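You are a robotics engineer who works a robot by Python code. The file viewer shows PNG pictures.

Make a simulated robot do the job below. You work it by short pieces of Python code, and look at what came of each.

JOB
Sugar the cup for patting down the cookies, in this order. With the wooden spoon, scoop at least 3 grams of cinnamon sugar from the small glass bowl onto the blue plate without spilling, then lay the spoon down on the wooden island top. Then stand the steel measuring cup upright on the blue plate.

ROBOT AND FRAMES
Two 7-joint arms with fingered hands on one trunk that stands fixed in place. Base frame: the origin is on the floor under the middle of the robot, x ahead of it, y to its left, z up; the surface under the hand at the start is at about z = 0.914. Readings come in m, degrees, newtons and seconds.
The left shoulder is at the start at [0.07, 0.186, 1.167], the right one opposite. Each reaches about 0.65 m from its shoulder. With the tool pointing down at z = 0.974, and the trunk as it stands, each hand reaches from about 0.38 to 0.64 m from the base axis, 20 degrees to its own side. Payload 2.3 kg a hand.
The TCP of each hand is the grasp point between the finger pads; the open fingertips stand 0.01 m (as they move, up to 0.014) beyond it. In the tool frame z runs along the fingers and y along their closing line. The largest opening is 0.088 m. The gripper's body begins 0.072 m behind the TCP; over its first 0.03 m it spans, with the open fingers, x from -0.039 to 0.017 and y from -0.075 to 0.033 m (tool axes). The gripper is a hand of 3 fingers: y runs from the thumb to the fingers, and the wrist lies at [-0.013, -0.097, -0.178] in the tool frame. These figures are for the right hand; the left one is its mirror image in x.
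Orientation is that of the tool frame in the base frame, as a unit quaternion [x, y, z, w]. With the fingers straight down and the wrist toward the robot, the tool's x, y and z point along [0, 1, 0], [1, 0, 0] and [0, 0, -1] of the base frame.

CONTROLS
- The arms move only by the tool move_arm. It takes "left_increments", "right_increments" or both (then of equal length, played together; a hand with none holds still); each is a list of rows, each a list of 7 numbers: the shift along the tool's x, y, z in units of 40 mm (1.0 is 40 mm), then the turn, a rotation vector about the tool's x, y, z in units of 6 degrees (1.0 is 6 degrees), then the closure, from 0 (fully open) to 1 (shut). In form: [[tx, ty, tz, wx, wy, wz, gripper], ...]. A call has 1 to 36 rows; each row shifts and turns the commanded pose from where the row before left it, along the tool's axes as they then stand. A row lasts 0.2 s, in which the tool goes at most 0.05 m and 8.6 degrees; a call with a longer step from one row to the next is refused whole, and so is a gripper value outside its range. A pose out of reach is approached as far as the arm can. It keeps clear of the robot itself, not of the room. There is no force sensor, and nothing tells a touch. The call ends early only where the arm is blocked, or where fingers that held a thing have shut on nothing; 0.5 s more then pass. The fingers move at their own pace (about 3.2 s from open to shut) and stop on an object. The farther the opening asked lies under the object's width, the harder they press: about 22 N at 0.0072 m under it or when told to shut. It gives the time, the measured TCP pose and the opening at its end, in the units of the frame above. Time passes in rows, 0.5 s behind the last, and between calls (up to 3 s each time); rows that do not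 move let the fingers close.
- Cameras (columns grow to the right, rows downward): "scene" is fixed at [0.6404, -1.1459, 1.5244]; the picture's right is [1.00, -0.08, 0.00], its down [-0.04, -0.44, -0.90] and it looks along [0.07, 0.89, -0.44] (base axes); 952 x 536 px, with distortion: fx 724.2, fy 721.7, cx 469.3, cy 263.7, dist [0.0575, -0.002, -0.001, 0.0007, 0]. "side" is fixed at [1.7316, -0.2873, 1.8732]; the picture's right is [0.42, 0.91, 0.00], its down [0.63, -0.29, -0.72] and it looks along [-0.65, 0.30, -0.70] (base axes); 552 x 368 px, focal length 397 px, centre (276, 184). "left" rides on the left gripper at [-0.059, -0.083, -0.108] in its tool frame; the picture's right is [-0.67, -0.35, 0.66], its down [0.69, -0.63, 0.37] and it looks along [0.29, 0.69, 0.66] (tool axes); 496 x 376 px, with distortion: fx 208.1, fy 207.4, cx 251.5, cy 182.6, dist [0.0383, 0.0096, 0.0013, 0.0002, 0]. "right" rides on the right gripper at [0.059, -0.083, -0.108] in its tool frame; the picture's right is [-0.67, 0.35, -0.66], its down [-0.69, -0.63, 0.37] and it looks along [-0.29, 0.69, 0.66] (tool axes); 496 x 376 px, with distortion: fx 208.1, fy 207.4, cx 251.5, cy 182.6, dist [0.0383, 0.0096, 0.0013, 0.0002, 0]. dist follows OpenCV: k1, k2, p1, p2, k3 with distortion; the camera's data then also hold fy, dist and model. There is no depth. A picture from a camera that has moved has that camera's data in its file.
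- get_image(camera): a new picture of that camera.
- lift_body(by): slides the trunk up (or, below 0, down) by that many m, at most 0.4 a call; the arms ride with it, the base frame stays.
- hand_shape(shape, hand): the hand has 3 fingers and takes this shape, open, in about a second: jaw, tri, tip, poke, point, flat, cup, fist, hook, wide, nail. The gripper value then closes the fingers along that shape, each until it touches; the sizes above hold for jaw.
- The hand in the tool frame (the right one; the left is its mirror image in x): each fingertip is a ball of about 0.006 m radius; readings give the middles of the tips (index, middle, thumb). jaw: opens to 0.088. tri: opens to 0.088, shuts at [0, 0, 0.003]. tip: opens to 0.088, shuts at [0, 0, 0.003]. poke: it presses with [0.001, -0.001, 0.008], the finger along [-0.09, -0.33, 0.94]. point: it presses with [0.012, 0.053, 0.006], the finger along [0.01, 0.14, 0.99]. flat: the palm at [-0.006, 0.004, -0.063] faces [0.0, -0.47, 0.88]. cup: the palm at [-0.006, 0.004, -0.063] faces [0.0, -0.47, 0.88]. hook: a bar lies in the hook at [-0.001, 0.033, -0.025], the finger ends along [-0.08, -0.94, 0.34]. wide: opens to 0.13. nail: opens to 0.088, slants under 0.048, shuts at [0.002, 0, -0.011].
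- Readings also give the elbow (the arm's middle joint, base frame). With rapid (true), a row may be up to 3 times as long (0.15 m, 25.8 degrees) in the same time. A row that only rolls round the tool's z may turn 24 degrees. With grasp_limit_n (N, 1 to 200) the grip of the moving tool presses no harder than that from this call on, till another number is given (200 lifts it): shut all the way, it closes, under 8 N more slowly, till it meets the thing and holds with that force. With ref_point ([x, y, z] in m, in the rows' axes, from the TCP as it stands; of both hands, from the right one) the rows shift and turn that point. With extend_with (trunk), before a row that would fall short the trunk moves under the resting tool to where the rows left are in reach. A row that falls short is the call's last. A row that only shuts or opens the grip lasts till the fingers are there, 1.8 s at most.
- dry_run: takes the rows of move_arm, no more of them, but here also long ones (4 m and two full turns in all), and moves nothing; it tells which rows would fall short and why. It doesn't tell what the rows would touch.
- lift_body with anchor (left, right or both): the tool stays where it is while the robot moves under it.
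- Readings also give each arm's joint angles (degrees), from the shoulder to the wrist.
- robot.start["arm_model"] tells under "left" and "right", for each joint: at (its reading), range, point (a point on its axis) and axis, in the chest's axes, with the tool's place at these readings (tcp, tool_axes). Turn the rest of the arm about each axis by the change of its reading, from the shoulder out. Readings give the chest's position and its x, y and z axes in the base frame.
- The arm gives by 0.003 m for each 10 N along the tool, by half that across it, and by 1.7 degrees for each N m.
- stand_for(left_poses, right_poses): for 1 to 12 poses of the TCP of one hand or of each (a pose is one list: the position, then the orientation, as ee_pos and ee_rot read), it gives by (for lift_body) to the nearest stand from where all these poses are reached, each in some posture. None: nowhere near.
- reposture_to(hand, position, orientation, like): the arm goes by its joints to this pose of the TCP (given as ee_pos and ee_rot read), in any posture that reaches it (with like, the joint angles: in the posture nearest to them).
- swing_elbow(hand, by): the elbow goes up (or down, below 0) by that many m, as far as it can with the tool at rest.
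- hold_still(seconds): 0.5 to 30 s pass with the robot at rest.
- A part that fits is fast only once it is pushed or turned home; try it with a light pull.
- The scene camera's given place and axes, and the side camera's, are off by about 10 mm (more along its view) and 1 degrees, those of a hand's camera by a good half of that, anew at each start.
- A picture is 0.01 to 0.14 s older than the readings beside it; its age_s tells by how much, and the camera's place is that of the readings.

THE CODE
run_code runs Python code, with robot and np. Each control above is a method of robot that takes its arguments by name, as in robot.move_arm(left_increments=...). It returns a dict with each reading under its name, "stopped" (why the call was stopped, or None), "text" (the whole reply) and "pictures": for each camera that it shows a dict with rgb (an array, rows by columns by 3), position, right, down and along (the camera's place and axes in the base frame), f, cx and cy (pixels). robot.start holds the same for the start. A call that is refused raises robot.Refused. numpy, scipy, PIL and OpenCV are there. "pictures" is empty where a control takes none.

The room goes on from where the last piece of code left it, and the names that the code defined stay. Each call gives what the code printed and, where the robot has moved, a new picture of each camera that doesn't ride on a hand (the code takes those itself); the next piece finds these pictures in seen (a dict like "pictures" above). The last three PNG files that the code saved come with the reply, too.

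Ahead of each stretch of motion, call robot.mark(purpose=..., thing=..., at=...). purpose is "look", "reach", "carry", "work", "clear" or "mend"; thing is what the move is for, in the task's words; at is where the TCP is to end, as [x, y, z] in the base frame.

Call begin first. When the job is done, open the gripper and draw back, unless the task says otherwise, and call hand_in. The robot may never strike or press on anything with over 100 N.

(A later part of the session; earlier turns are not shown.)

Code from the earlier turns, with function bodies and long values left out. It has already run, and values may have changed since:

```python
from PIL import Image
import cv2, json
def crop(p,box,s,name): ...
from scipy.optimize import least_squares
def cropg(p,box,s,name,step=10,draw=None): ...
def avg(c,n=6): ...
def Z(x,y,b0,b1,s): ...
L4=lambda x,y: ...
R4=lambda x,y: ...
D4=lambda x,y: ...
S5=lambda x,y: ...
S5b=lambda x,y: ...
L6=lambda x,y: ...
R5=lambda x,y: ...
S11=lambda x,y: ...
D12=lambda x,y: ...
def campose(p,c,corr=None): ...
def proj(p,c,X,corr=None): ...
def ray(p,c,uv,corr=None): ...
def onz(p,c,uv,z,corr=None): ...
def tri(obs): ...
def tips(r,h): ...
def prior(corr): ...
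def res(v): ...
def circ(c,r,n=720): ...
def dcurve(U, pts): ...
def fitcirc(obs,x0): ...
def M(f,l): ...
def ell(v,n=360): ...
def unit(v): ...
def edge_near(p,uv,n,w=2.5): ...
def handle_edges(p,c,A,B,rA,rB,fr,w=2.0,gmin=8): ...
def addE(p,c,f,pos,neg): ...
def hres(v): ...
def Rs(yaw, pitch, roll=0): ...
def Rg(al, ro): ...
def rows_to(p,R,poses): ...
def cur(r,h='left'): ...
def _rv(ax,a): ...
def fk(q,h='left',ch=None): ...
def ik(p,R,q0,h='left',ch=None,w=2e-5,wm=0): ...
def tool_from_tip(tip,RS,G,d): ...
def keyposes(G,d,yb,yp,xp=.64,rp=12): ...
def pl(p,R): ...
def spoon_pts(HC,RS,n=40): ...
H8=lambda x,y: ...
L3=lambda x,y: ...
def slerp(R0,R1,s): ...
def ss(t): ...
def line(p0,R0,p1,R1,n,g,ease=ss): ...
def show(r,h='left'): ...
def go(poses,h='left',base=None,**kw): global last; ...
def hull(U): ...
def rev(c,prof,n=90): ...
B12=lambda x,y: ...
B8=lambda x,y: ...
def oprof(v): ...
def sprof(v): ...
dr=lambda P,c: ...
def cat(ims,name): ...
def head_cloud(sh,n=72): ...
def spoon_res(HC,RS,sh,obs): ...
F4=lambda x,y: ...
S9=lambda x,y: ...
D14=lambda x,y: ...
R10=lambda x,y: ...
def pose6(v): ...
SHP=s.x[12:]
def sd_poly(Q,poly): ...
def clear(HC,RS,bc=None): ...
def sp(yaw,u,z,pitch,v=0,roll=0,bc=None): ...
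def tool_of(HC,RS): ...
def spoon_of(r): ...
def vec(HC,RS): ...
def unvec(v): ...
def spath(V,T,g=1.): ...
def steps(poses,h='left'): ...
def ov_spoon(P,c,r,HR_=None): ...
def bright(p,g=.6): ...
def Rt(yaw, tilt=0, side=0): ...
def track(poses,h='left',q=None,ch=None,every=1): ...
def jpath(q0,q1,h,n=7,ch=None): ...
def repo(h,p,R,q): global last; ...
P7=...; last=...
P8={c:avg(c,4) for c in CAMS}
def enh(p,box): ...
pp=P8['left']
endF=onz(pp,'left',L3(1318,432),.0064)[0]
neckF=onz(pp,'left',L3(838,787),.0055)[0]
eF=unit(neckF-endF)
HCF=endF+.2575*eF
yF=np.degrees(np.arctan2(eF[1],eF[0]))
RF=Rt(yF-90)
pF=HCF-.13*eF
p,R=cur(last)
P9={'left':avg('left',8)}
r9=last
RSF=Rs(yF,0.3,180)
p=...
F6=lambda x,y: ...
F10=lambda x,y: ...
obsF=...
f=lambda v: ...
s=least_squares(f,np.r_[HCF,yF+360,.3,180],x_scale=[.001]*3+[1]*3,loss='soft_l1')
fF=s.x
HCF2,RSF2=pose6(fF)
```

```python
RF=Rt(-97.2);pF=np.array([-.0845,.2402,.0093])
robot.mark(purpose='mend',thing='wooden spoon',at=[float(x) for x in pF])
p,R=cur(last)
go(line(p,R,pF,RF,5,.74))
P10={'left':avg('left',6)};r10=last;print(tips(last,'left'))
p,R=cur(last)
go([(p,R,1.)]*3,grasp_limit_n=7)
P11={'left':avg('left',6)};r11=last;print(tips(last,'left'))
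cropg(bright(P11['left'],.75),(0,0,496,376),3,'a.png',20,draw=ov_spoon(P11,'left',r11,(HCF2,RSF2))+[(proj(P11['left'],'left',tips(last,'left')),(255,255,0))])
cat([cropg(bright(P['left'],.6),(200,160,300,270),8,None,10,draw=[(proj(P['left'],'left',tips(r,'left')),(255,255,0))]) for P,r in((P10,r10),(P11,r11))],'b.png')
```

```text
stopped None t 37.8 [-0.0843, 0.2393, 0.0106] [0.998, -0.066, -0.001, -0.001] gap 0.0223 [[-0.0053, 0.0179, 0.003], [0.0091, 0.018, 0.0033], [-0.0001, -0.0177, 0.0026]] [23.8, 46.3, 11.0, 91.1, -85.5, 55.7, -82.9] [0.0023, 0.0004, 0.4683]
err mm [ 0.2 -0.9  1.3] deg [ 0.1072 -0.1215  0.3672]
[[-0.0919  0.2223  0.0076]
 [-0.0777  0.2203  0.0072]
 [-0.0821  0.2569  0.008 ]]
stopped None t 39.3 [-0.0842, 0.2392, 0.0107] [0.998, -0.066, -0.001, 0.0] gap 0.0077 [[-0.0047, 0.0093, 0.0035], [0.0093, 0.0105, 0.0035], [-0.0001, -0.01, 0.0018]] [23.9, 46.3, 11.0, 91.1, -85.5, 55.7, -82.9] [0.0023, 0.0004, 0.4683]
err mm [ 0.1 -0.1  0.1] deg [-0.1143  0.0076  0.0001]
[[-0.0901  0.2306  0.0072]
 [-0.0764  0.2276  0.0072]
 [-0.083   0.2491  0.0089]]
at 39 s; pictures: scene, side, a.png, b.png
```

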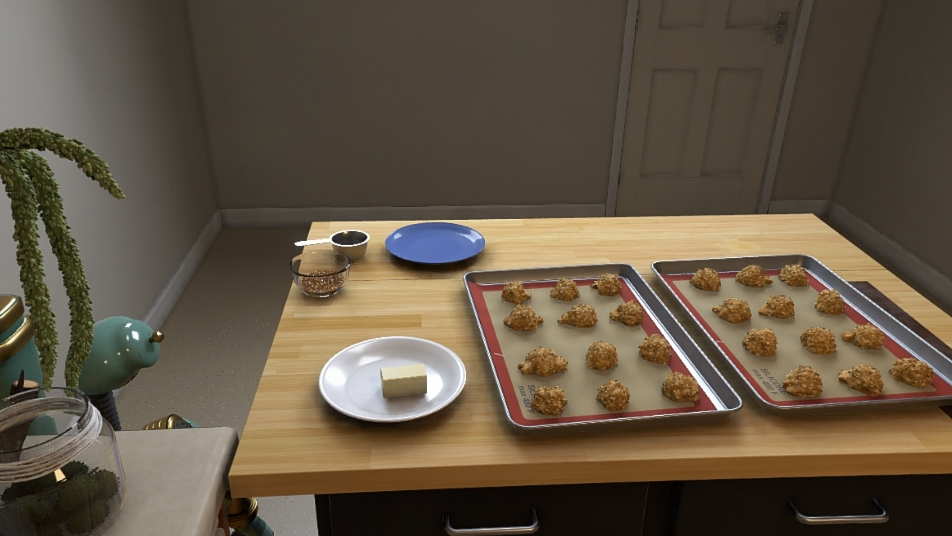

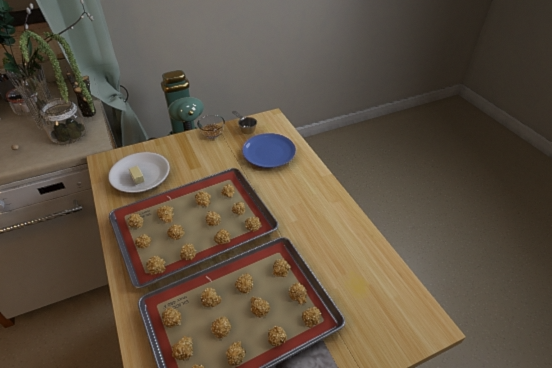

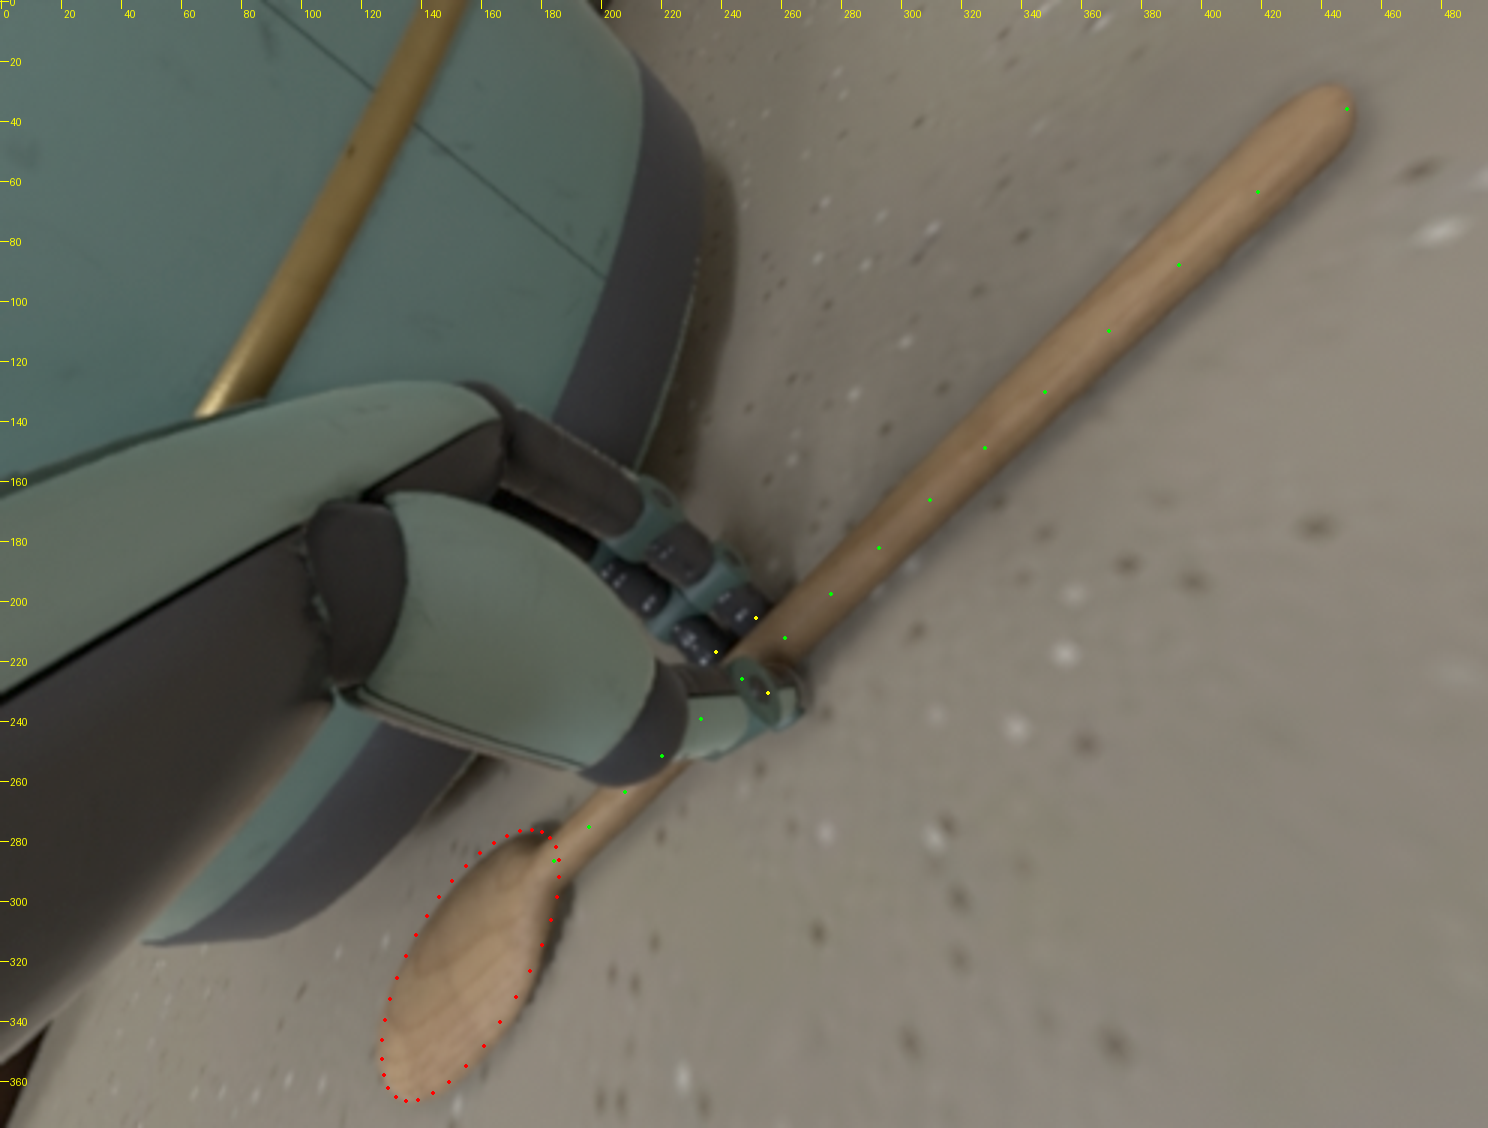

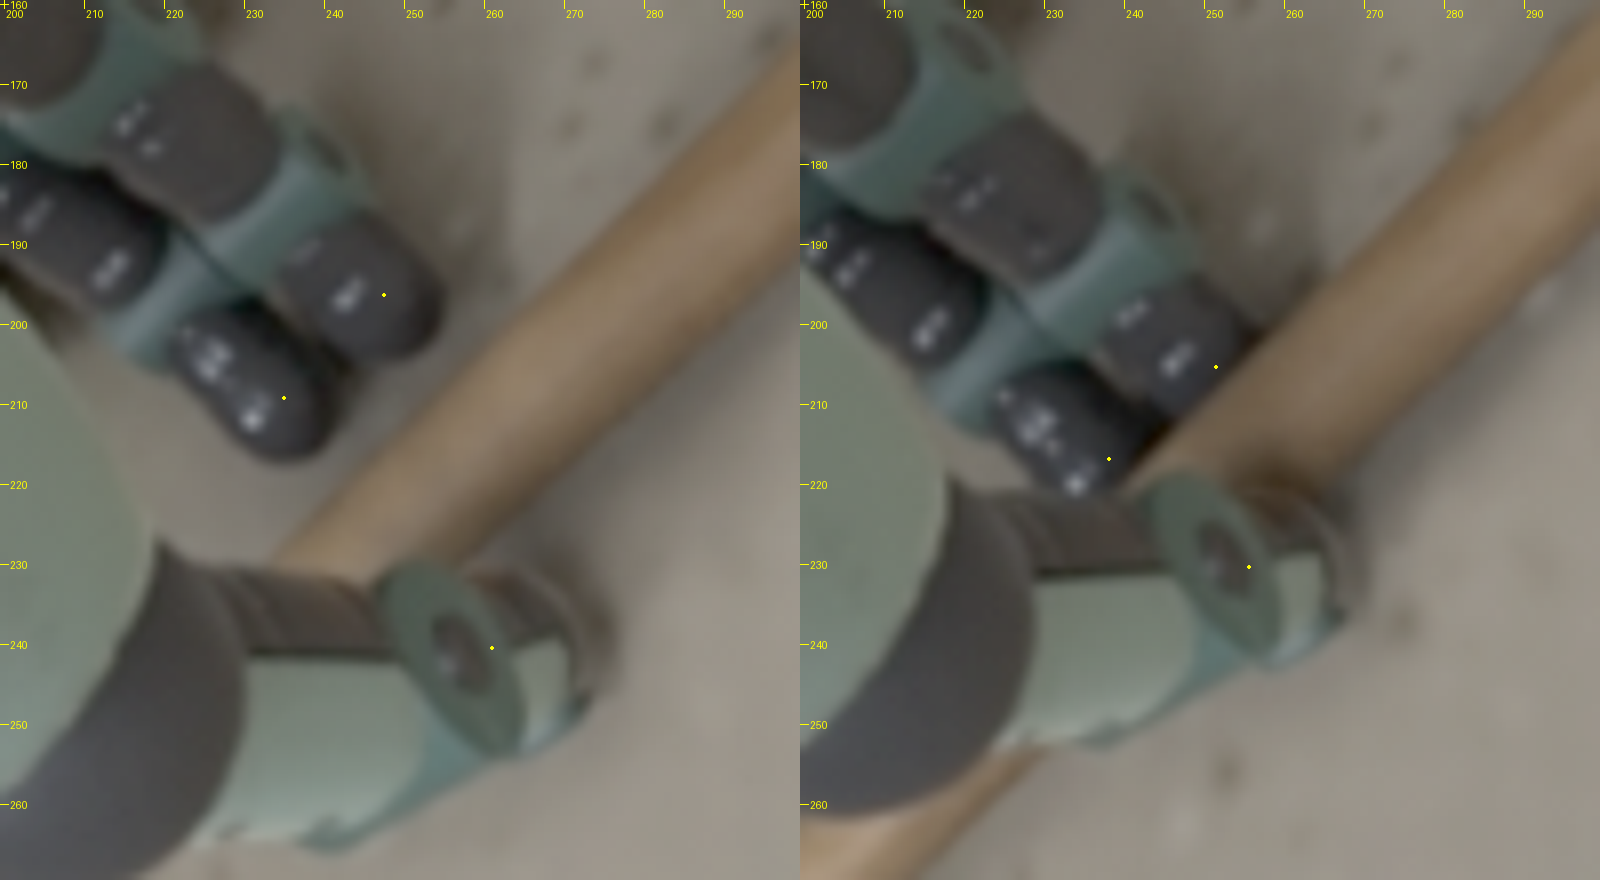

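```python
p,R=cur(last)
robot.mark(purpose='mend',thing='wooden spoon',at=[float(x) for x in p+[0,.012,.032]])
go([(p+np.array([0,y,z]),R,1.) for y,z in[(0,.004),(.001,.011),(.004,.019),(.009,.027),(.012,.032)]])
P12={'left':avg('left',4)};r12=last
last=robot.hold_still(seconds=2);show(last)
P13={'left':avg('left',4)};r13=last
def rgbcmp(ps,box,s,name):
    chs=[np.clip((p['rgb'][:,:,0].astype(float)-p['rgb'][:,:,2])*3+60,0,255).astype(np.uint8) for p in ps]
    return cropg(np.stack(chs,2),box,s,name,20)
cropg(bright(P13['left'],.75),(0,0,496,376),3,'a.png',20)
rgbcmp([P11['left'],P12['left'],P13['left']],(100,0,496,376),4,'b.png')
```

```text
stopped stopped in row 5 (left hand): the held thing left the tool; the commanded pose is now the measured one t 40.9 [-0.0842, 0.2526, 0.0418] [0.998, -0.066, 0.0, -0.001] gap 0.0001 [[-0.0053, 0.0043, 0.0032], [0.0088, 0.0034, 0.0034], [-0.0001, -0.0055, 0.0034]] [29.6, 53.3, 6.3, 99.0, -89.6, 55.6, -86.8] [0.0023, 0.0006, 0.4678]
err mm [ 0.   1.4 -0.9] deg [ 0.1219  0.1068 -0.0001]
stopped None t 42.9 [-0.0842, 0.2526, 0.0417] [0.998, -0.065, 0.0, -0.001] gap 0.0001 [[-0.0062, 0.0013, 0.0023], [0.0091, 0.001, 0.0029], [0.0014, -0.0059, 0.0029]] [29.6, 53.2, 6.4, 98.9, -89.6, 55.6, -86.8] [0.0023, 0.0006, 0.4678]
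at 43 s; pictures: scene, side, a.png, b.png
```

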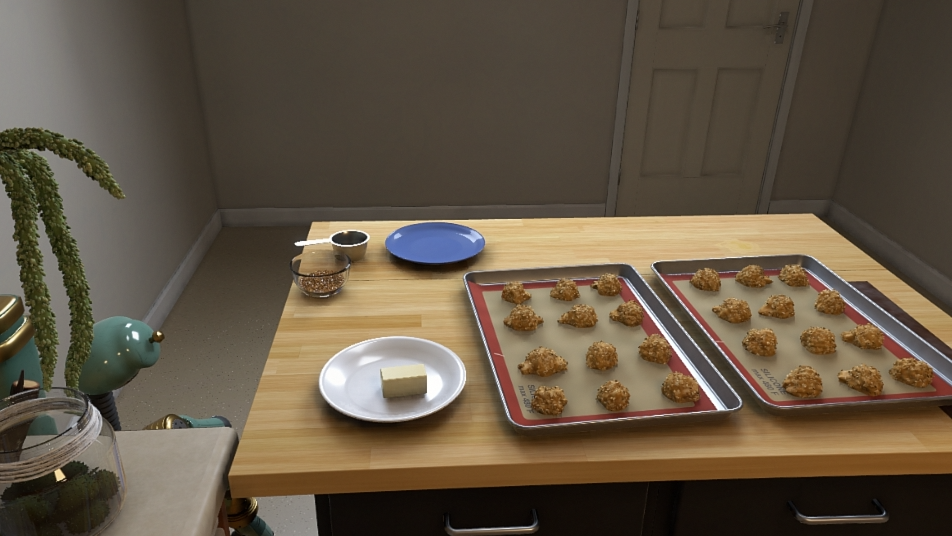

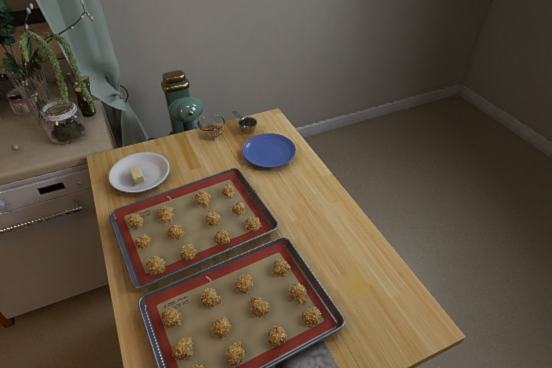

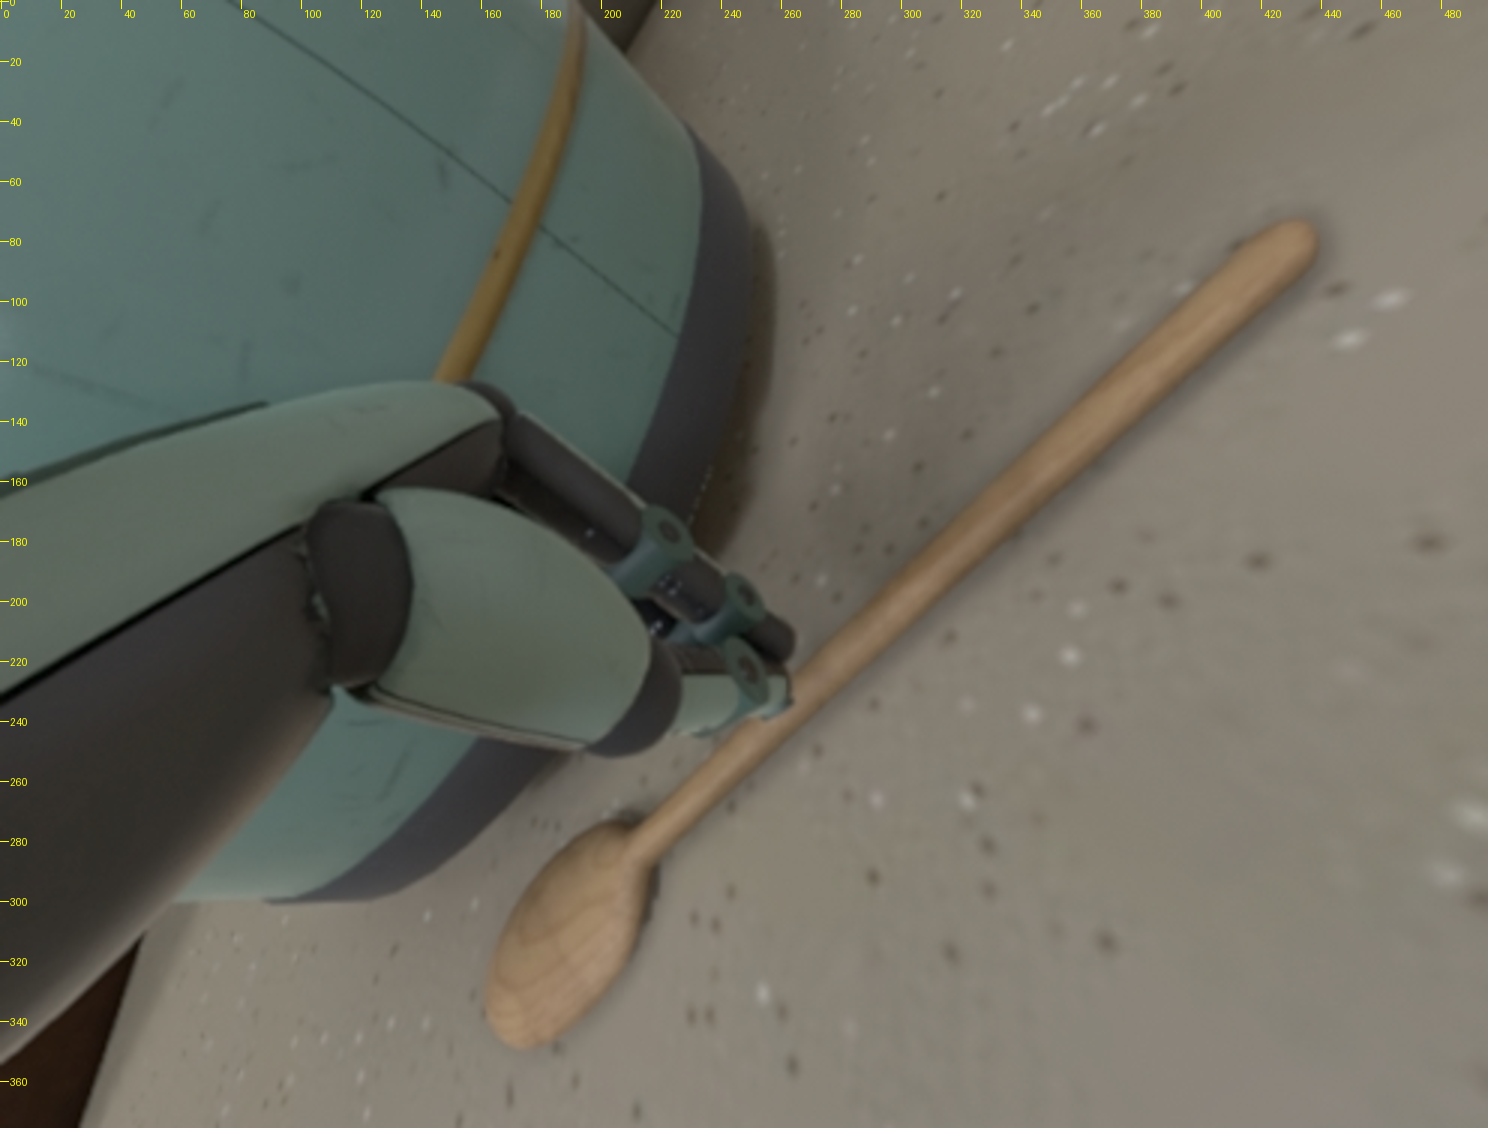

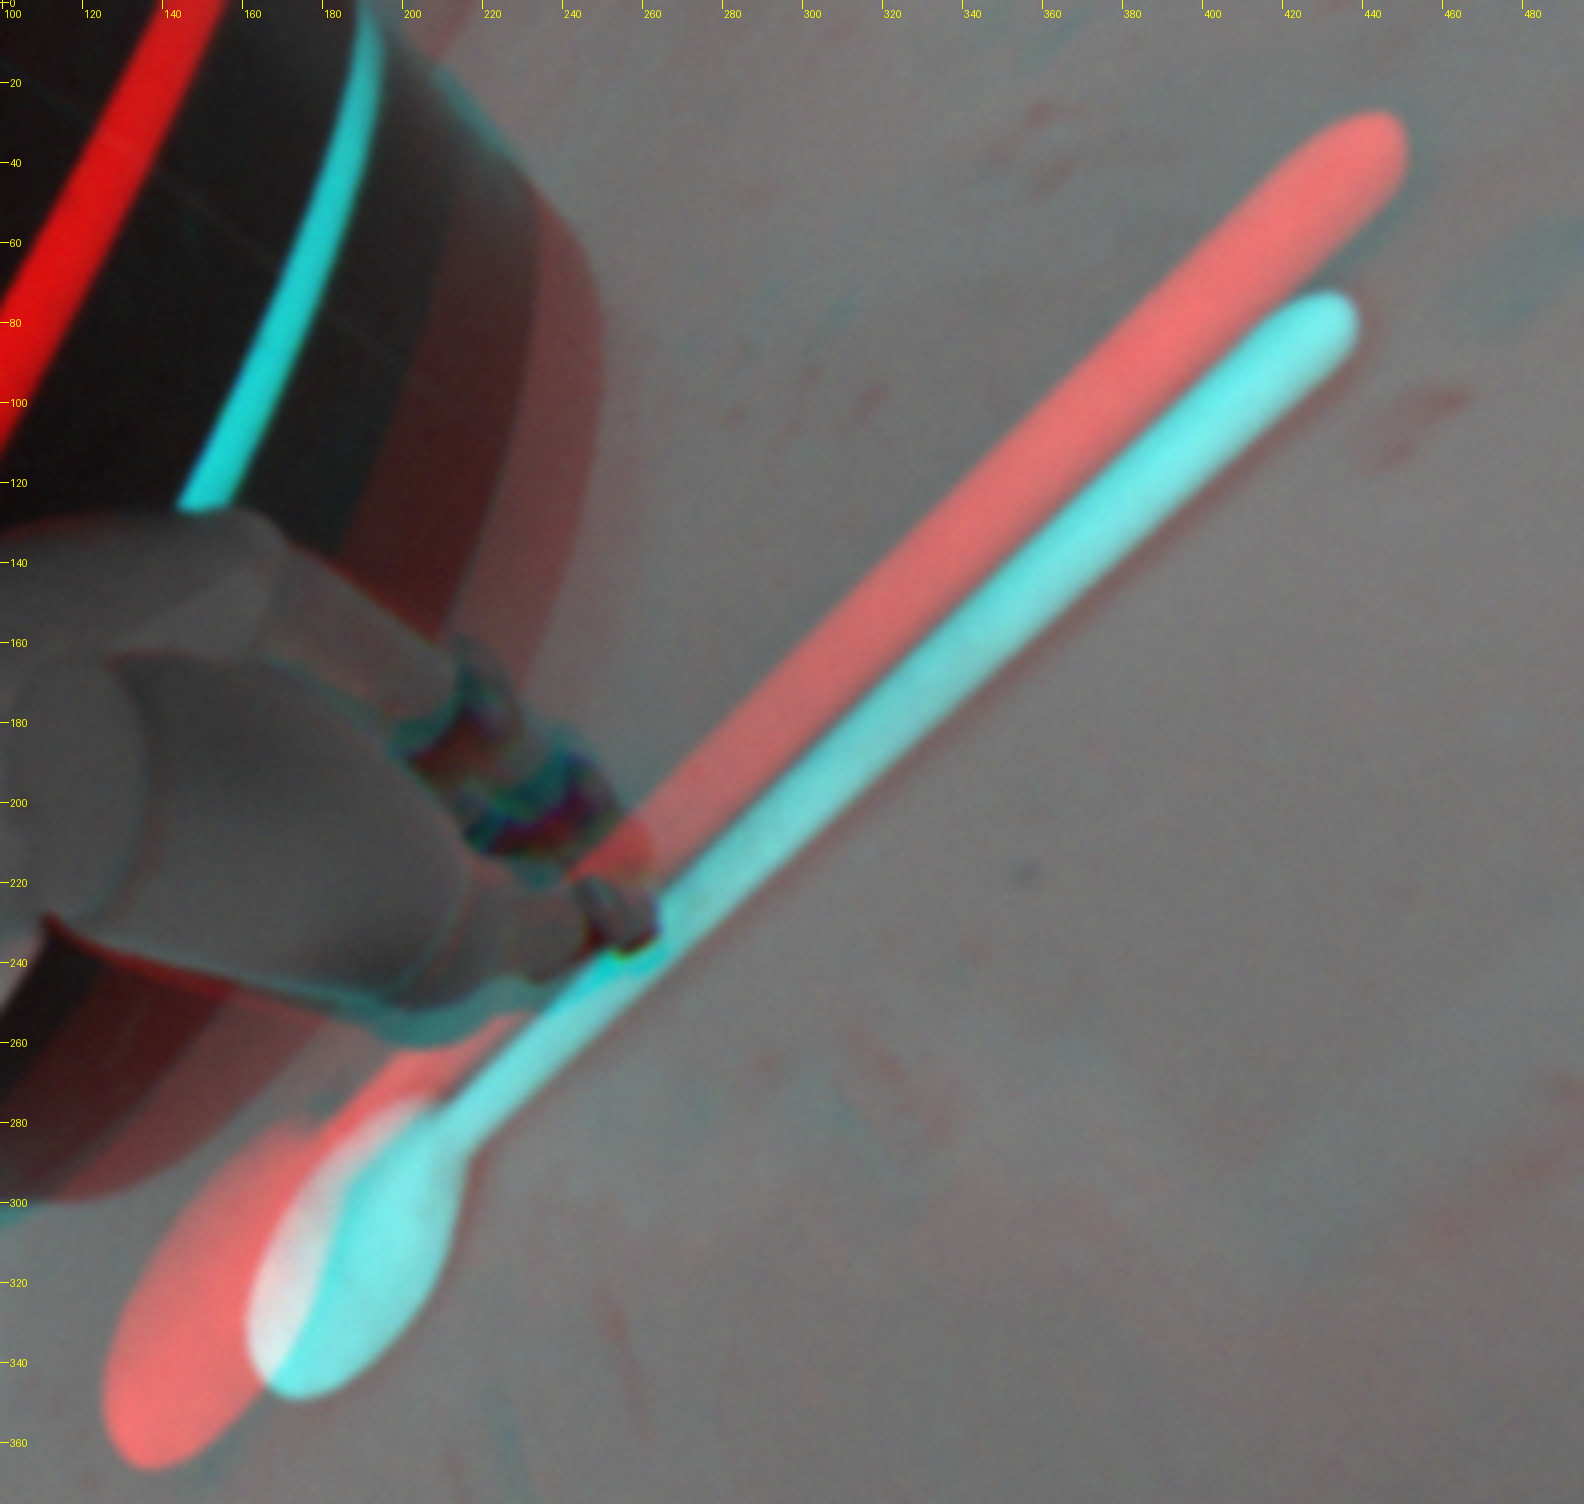

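```python
robot.mark(purpose='mend',thing='wooden spoon',at=[float(x) for x in pF])
last=robot.hand_shape(shape='nail',hand='left');show(last)
P14={'left':avg('left',3)};r14=last
p,R=cur(last)
go(line(p,R,p+np.array([-.003,-.003,-.014]),RF,13,.75))
P15={'left':avg('left',6)};r15=last;print(tips(last,'left'))
cropg(bright(P15['left'],.75),(0,0,496,376),3,'a.png',20,draw=ov_spoon(P15,'left',r15,(HCF2,RSF2)))
cat([cropg(bright(P['left'],.5),(140,110,310,330),5,None,10,draw=[(proj(P['left'],'left',tips(r,'left')),(255,255,0))]) for P,r in((P14,r14),(P15,r15))],'b.png')
```

```text
stopped None t 44.4 [-0.0841, 0.2526, 0.0417] [0.998, -0.065, 0.0, -0.001] gap 0.08 [[-0.0025, 0.0467, 0.0029], [0.0081, -0.0039, -0.0397], [-0.0004, -0.0477, 0.0017]] [29.6, 53.2, 6.4, 98.9, -89.6, 55.6, -86.8] [0.0023, 0.0006, 0.4678]
stopped None t 49.3 [-0.0867, 0.2497, 0.0275] [0.998, -0.065, 0.0, -0.001] gap 0.023 [[-0.0019, 0.0173, -0.0113], [0.007, -0.0028, -0.0389], [-0.0015, -0.0175, -0.0119]] [25.8, 50.5, 9.1, 94.8, -88.3, 56.1, -85.0] [0.0023, 0.0006, 0.4678]
err mm [ 0.4  0.1 -0.2] deg [ 0.1144 -0.0072  0.2529]
[[-0.0908  0.2328  0.0388]
 [-0.0794  0.2515  0.0664]
 [-0.0859  0.2672  0.0394]]
at 49 s; pictures: scene, side, a.png, b.png
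```

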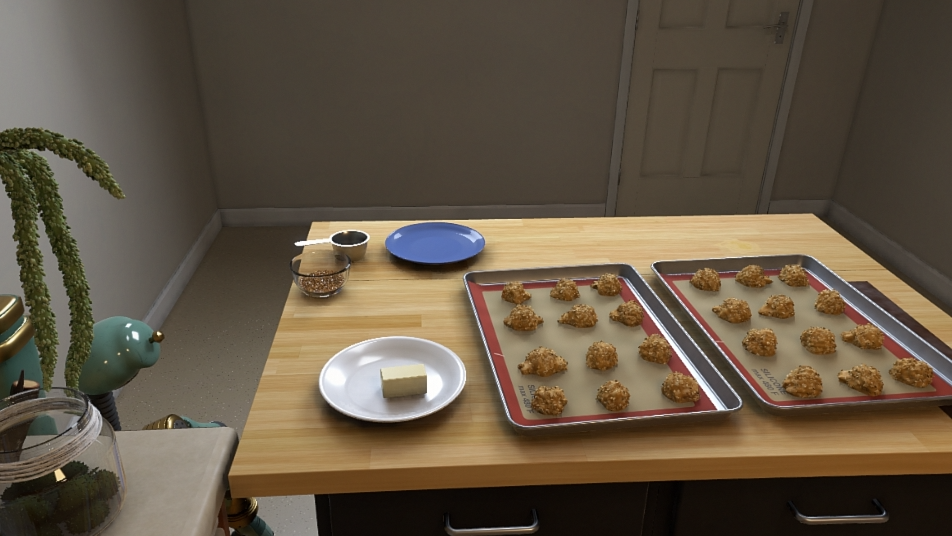

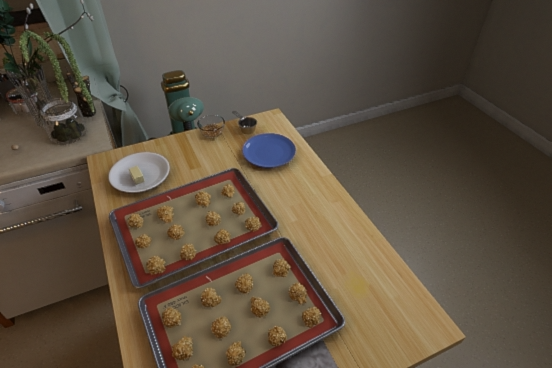

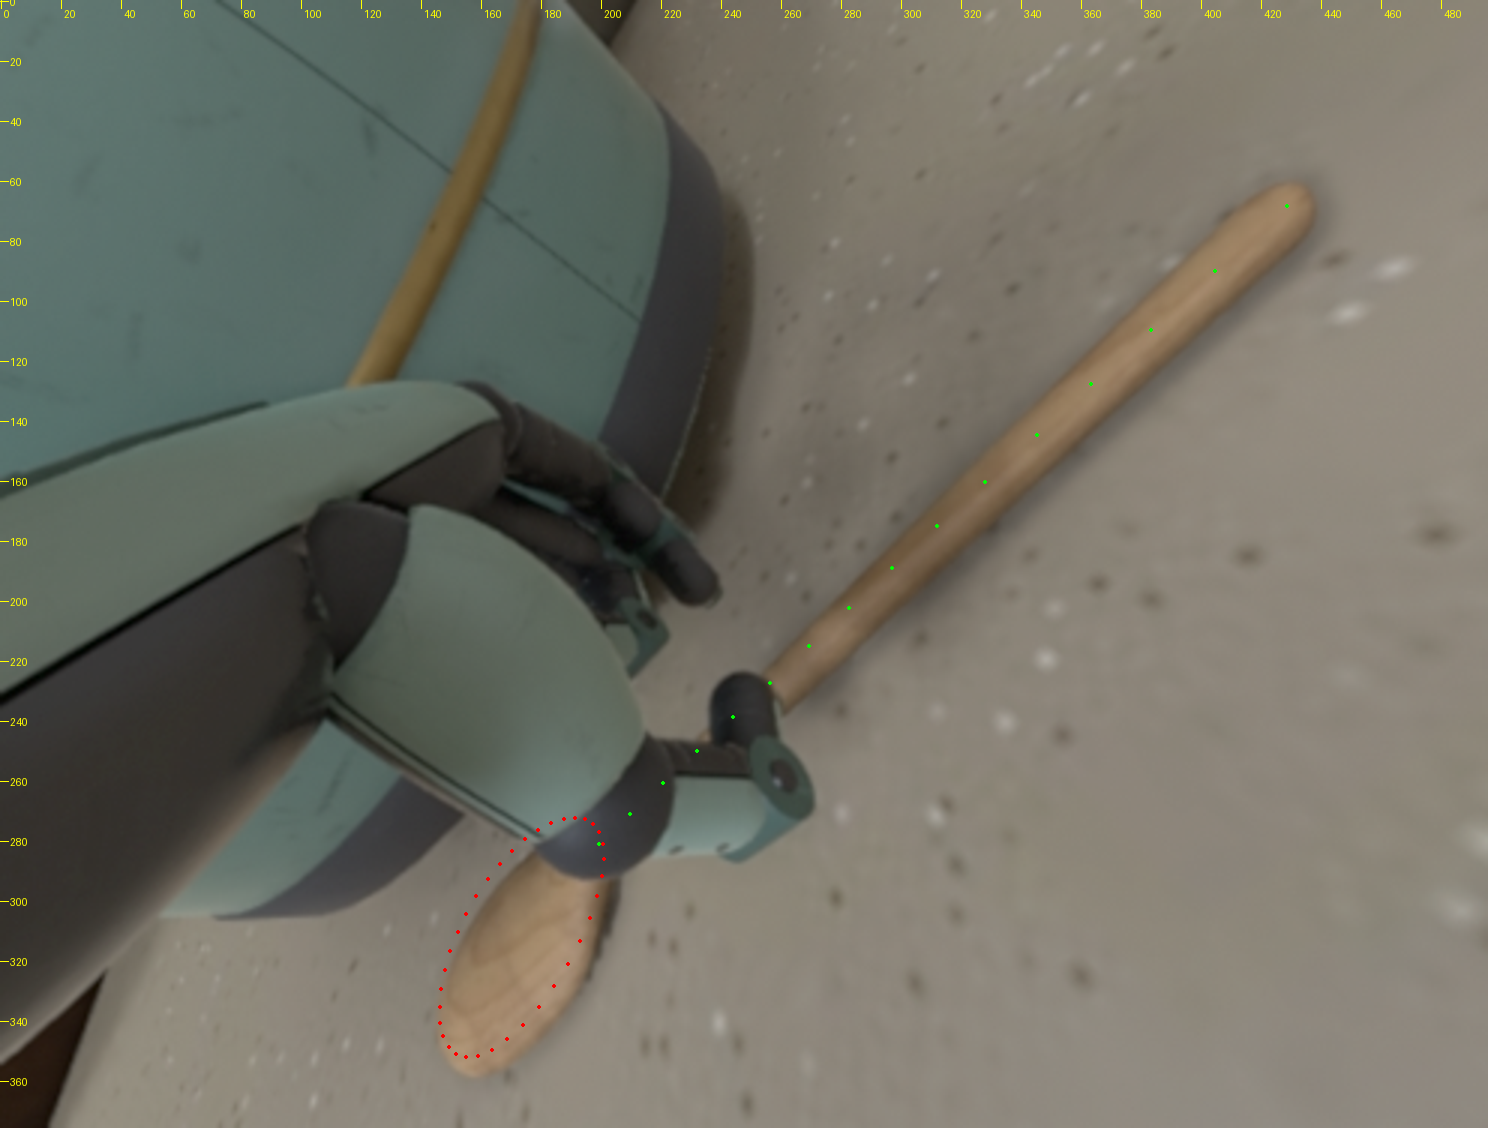

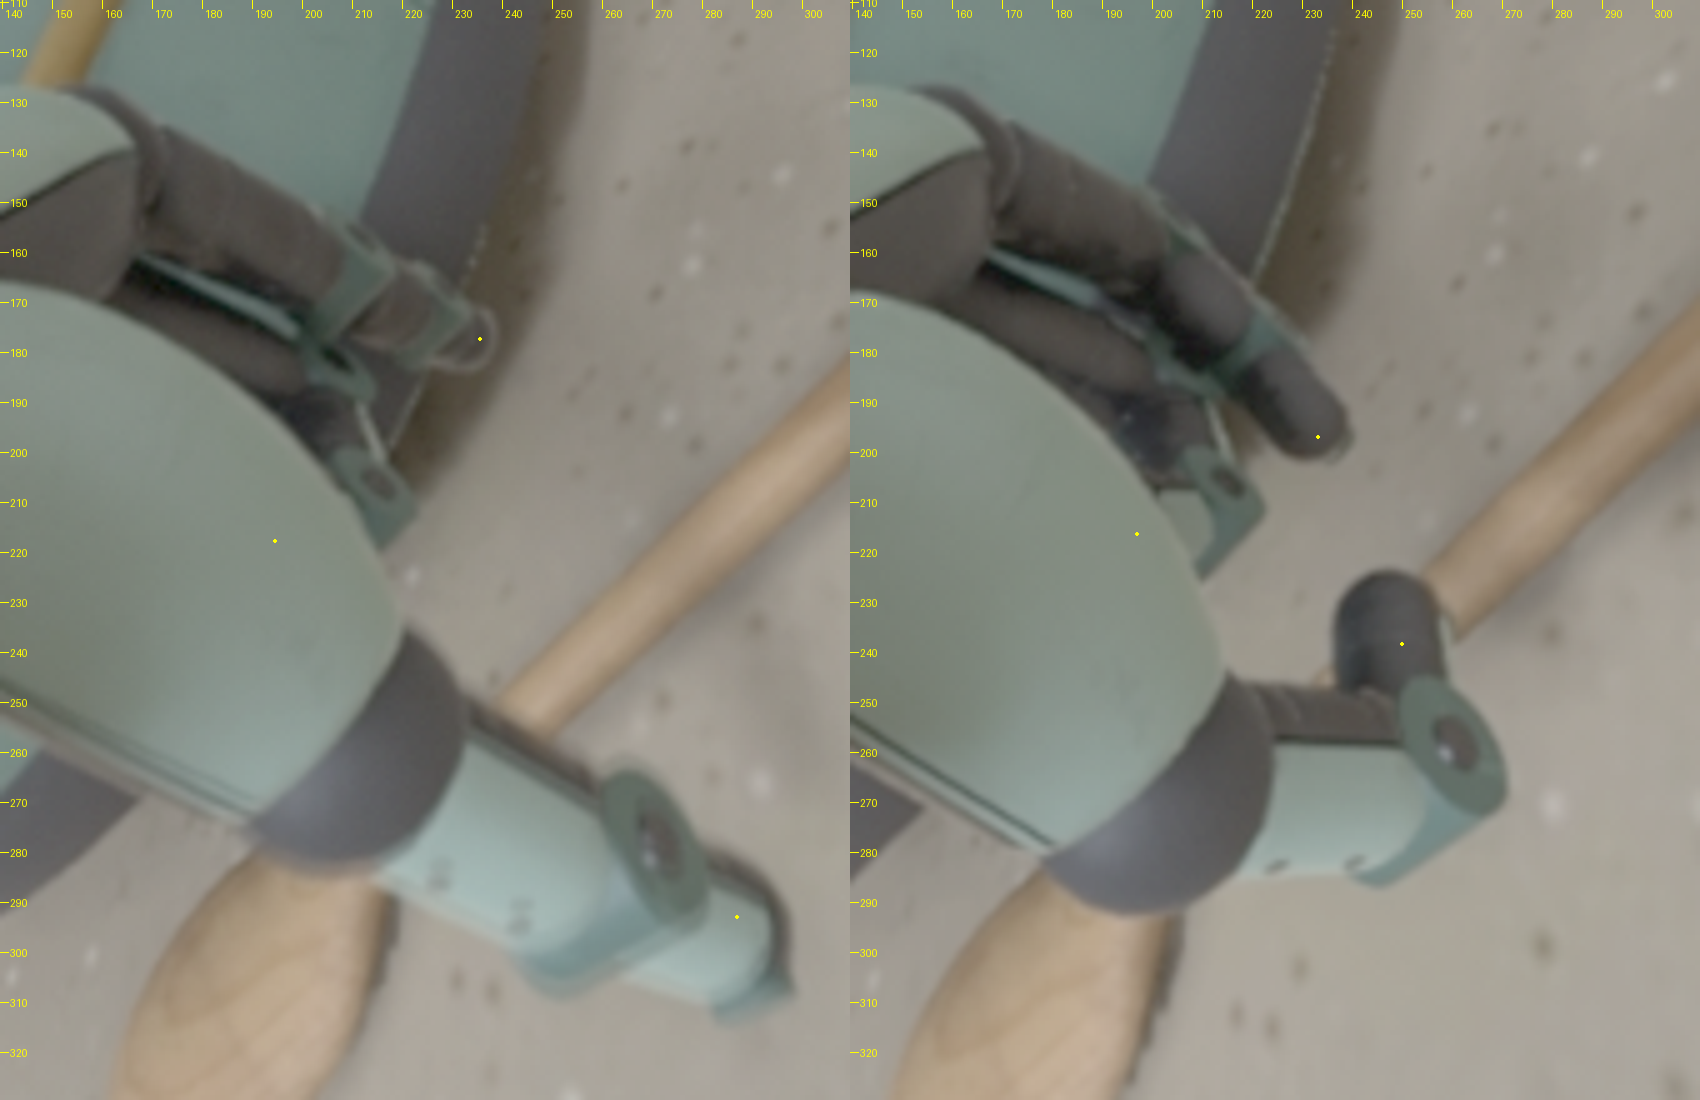

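```python
from scipy.ndimage import gaussian_filter, maximum_filter
def ortho(p,c,xr,yr,z,res=.0005):
    xs=np.arange(xr[0],xr[1],res);ys=np.arange(yr[1],yr[0],-res);X,Y=np.meshgrid(xs,ys)
    U=proj(p,c,np.c_[X.ravel(),Y.ravel(),np.full(X.size,z)]).reshape(*X.shape,2).astype(np.float32)
    return cv2.remap(p['rgb'],U[...,0],U[...,1],cv2.INTER_CUBIC),xs,ys
views=[P8['left'],P9['left'],P10['left'],P11['left'],P13['left'],P15['left']]
def specks(p):
    im,xs,ys=ortho(p,'left',(-.24,.06),(.19,.34),0);g=im.astype(float).mean(2);dog=gaussian_filter(g,2.5)-gaussian_filter(g,7)
    rb=gaussian_filter(im[...,0].astype(float)-im[...,2],2);ok=(rb>8)&(rb<27)&(g>60);ok=cv2.erode(ok.astype(np.uint8),np.ones((21,21)))>0
    out=[]
    for sg in(1,-1):
        m=(sg*dog==maximum_filter(sg*dog,15))&(sg*dog>2.5)&ok
        for i,j in zip(*np.nonzero(m)):
            if 2<i<g.shape[0]-3 and 2<j<g.shape[1]-3:
                dj=.5*(dog[i,j-1]-dog[i,j+1])/(dog[i,j-1]-2*dog[i,j]+dog[i,j+1]);di=.5*(dog[i-1,j]-dog[i+1,j])/(dog[i-1,j]-2*dog[i,j]+dog[i+1,j])
                out.append([xs[j]+dj*.0005,ys[i]-di*.0005,sg])
    return np.array(out)
SP=[specks(p) for p in views];ref=SP[1]
for p,S_ in zip(views,SP):
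    D=np.linalg.norm(S_[:,None]-ref,axis=2);j=D.argmin(1);m=D.min(1)<.005;a=S_[m,:2];b=ref[j[m],:2]
    t,_=campose(p,'left')
    f=lambda v:((a-t[:2])@np.array([[1+v[0],v[1]],[-v[1],1+v[0]]])+t[:2]+v[2:]-b).ravel()/.0003
    s=least_squares(f,np.zeros(4),loss='cauchy',x_scale=.001);print('cam',t,'n',m.sum(),'dz mm',round(s.x[0]*t[2]*1e3,2),'rot',round(np.degrees(s.x[1]),2),'shift',s.x[2:]*1e3,np.median(np.abs(s.fun))*.3)
ims=[bright({'rgb':ortho(p,'left',(-.24,.10),(.18,.30),0,.0004)[0]},.7) for p in views]
Image.fromarray(np.vstack([np.hstack(ims[0:2]),np.hstack(ims[2:4]),np.hstack(ims[4:6])])).save('a.png')
for dd in(.12,.13,.14,.15,.16,.17):
    p=HCF2-dd*RSF2[:,0];p[2]=-.006
    print(dd,p,robot.dry_run(left_increments=rows_to(*cur(last),[(p,RF,.74)]))['text'].split('\n')[0][:120])
```

```text
cam [-0.1194  0.3548  0.2503] n 67 dz mm 4.36 rot 0.13 shift [-0.6365  1.5092] 0.08807211172505436
cam [-0.1383  0.3311  0.1275] n 79 dz mm 0.0 rot 0.0 shift [0. 0.] 0.0
cam [-0.1297  0.329   0.1102] n 57 dz mm 1.08 rot 0.17 shift [-0.3135 -0.6469] 0.08427875326186968
cam [-0.1296  0.3289  0.1102] n 59 dz mm 1.06 rot 0.17 shift [-0.226  -0.6083] 0.08736966325928115
cam [-0.1296  0.3398  0.1421] n 64 dz mm 1.21 rot 0.15 shift [-0.3876  0.4521] 0.0832891173302569
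cam [-0.1326  0.3366  0.1285] n 65 dz mm 0.84 rot 0.1 shift [-0.54    0.6913] 0.07282831695674258
0.12 [-0.0843  0.2407 -0.006 ] every row is in reach
0.13 [-0.0942  0.2419 -0.006 ] every row is in reach
0.14 [-0.1042  0.2431 -0.006 ] every row is in reach
0.15 [-0.1141  0.2443 -0.006 ] every row is in reach
0.16 [-0.124   0.2454 -0.006 ] every row is in reach
0.17 [-0.1339  0.2466 -0.006 ] every row is in reach
at 49 s; pictures: scene, side, a.png
```

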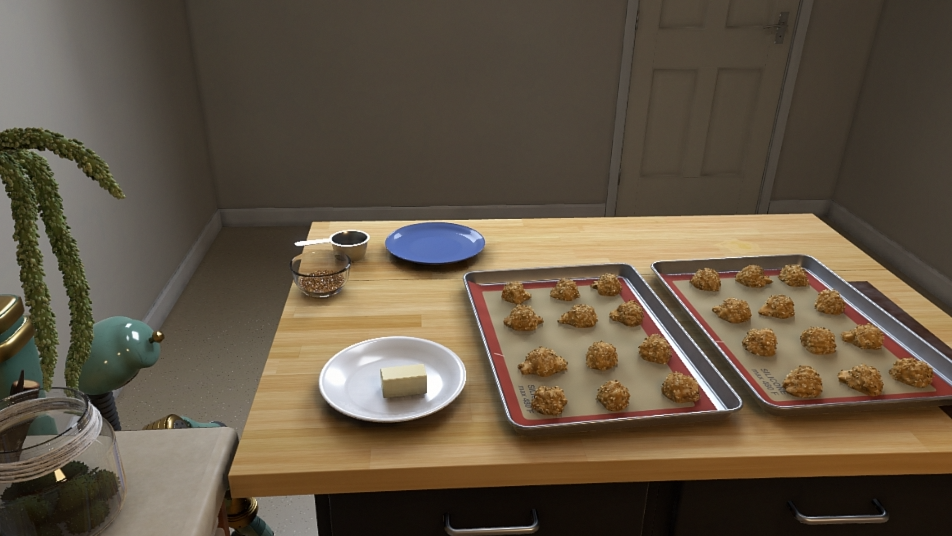

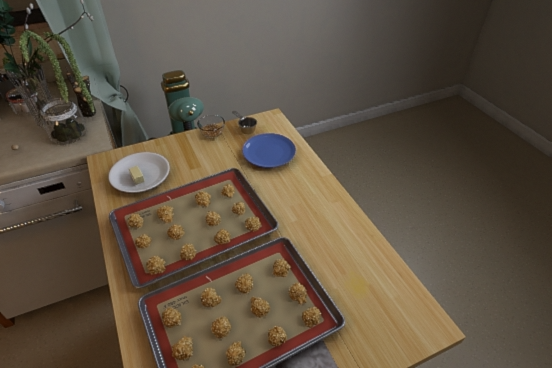

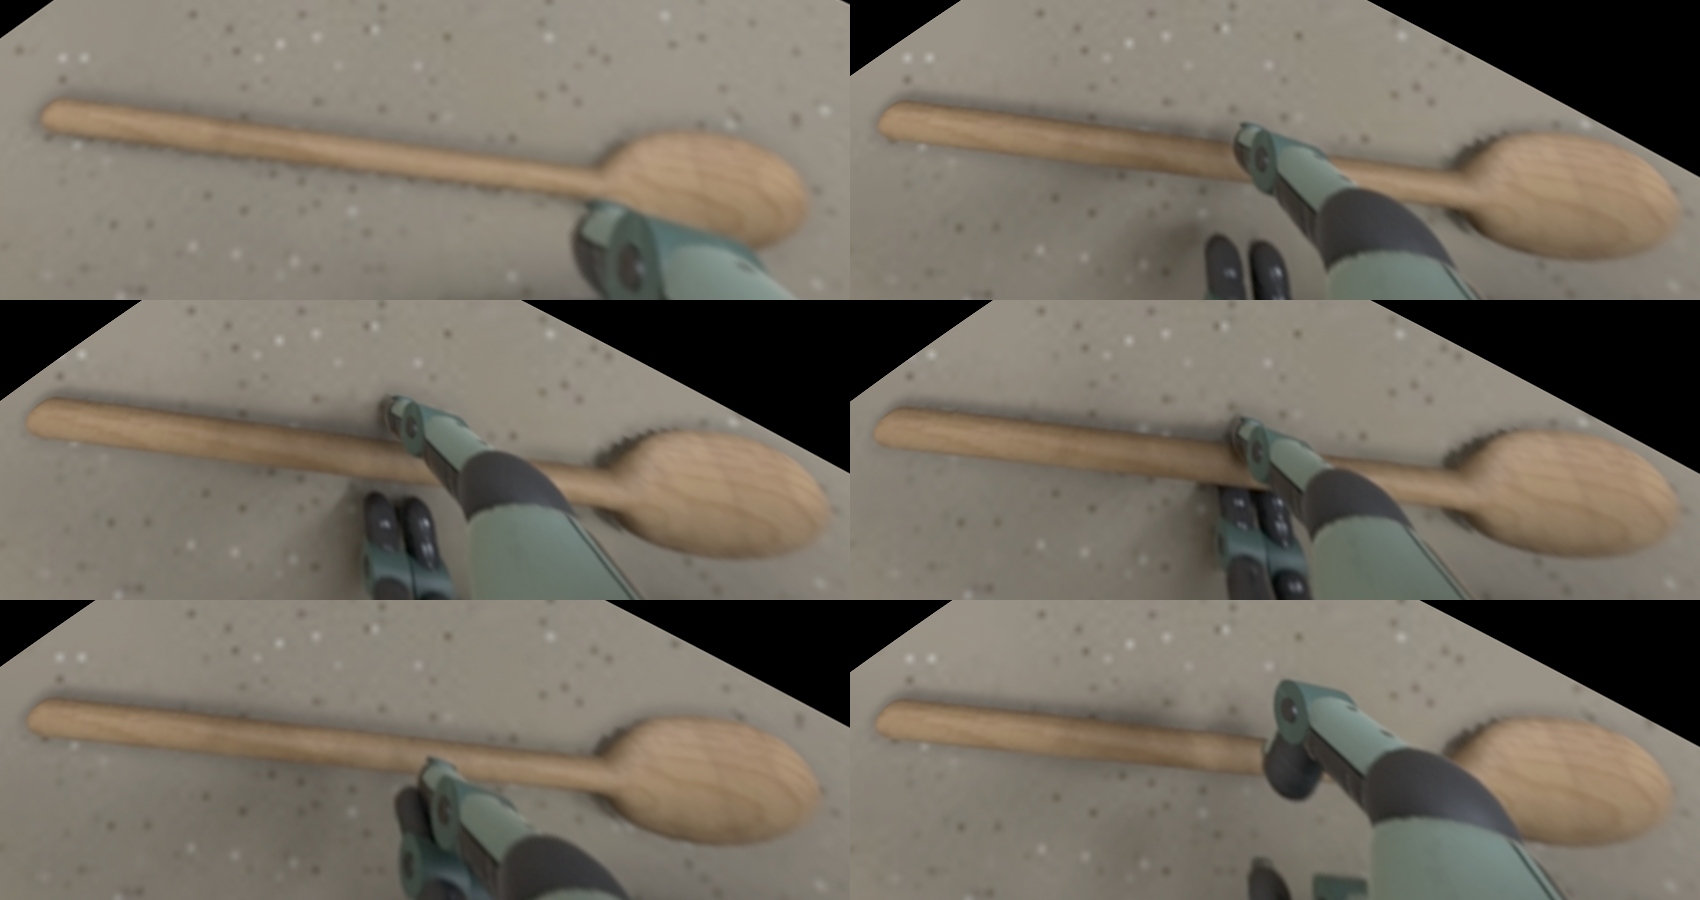

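```python
def wood_contour(p,thr=30,box=None):
    rb=gaussian_filter(p['rgb'][...,0].astype(float)-p['rgb'][...,2],.5);up=cv2.resize(rb,None,fx=4,fy=4,interpolation=cv2.INTER_CUBIC)
    cs,_=cv2.findContours((up>thr).astype(np.uint8),cv2.RETR_EXTERNAL,cv2.CHAIN_APPROX_NONE)
    return np.concatenate([(c[:,0][::16]+.5)/4-.5 for c in cs if len(c)>300])
def split_obs(p,c,pts,HC,RS,tol=7):
    dh=np.abs(spoon_res(HC,RS,SHP,[('head',p,c,pts)]));dn=np.abs(spoon_res(HC,RS,SHP,[('handle',p,c,pts)]))
    t,D=ray(p,c,pts);f=np.array([np.linalg.lstsq(np.c_[-RS[:,0],-dd],t-HC,rcond=None)[0][0] for dd in D])
    return [o for o in [('head',p,c,pts[(dh<tol)&(f<.035)]),('handle',p,c,pts[(dn<tol)&(f>.055)&(f<.245)])] if len(o[3])]
pts=wood_contour(P13['left'],33);pts=pts[np.linalg.norm(pts-[252,236],axis=1)>20]
ob=split_obs(P13['left'],'left',pts,HCF2,RSF2,9);print([len(o[3]) for o in ob])
f=lambda v:np.r_[spoon_res(*pose6(v),SHP,ob),(v[2]-.008)/.0001,(v[4]+.3)/.05,(v[5]-180)/1]
s=least_squares(f,fF,x_scale=[.001]*3+[1]*3,loss='soft_l1');print(s.x,np.sqrt(np.mean(s.fun**2)));fF3=s.x;HCF3,RSF3=pose6(fF3)
RF=Rt(fF3[3]-90)
for dd in(.085,.09,.095,.10,.105,.11,.12):
    p=HCF3-dd*RSF3[:,0]+RF@[.0017,0,0];p[2]=-.005
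    print(dd,p,robot.dry_run(left_increments=rows_to(*cur(last),[(p+[0,0,.015],RF,.75),(p,RF,.75)]))['text'].split('\n')[0][:120])
```

```text
[39, 88]
[  0.0349   0.2323   0.008  354.3323  -0.3202 180.9481] 0.9525513067613494
0.085 [-0.048   0.2405 -0.005 ] left hand would fall short: row 1 (row 1: the arm would meet the robot's body; short by 0.012 m and 1.0 degrees; no clea
0.09 [-0.0529  0.241  -0.005 ] left hand would fall short: row 1 (row 1: the arm would meet the robot's body; short by 0.007 m and 0.0 degrees; no clea
0.095 [-0.0579  0.2415 -0.005 ] left hand would fall short: row 1 (row 1: the arm would meet the robot's body; short by 0.004 m and 0.0 degrees; another
0.1 [-0.0629  0.242  -0.005 ] every row is in reach
0.105 [-0.0679  0.2425 -0.005 ] every row is in reach
0.11 [-0.0728  0.243  -0.005 ] every row is in reach
0.12 [-0.0828  0.244  -0.005 ] every row is in reach
at 49 s; pictures: scene, side
```

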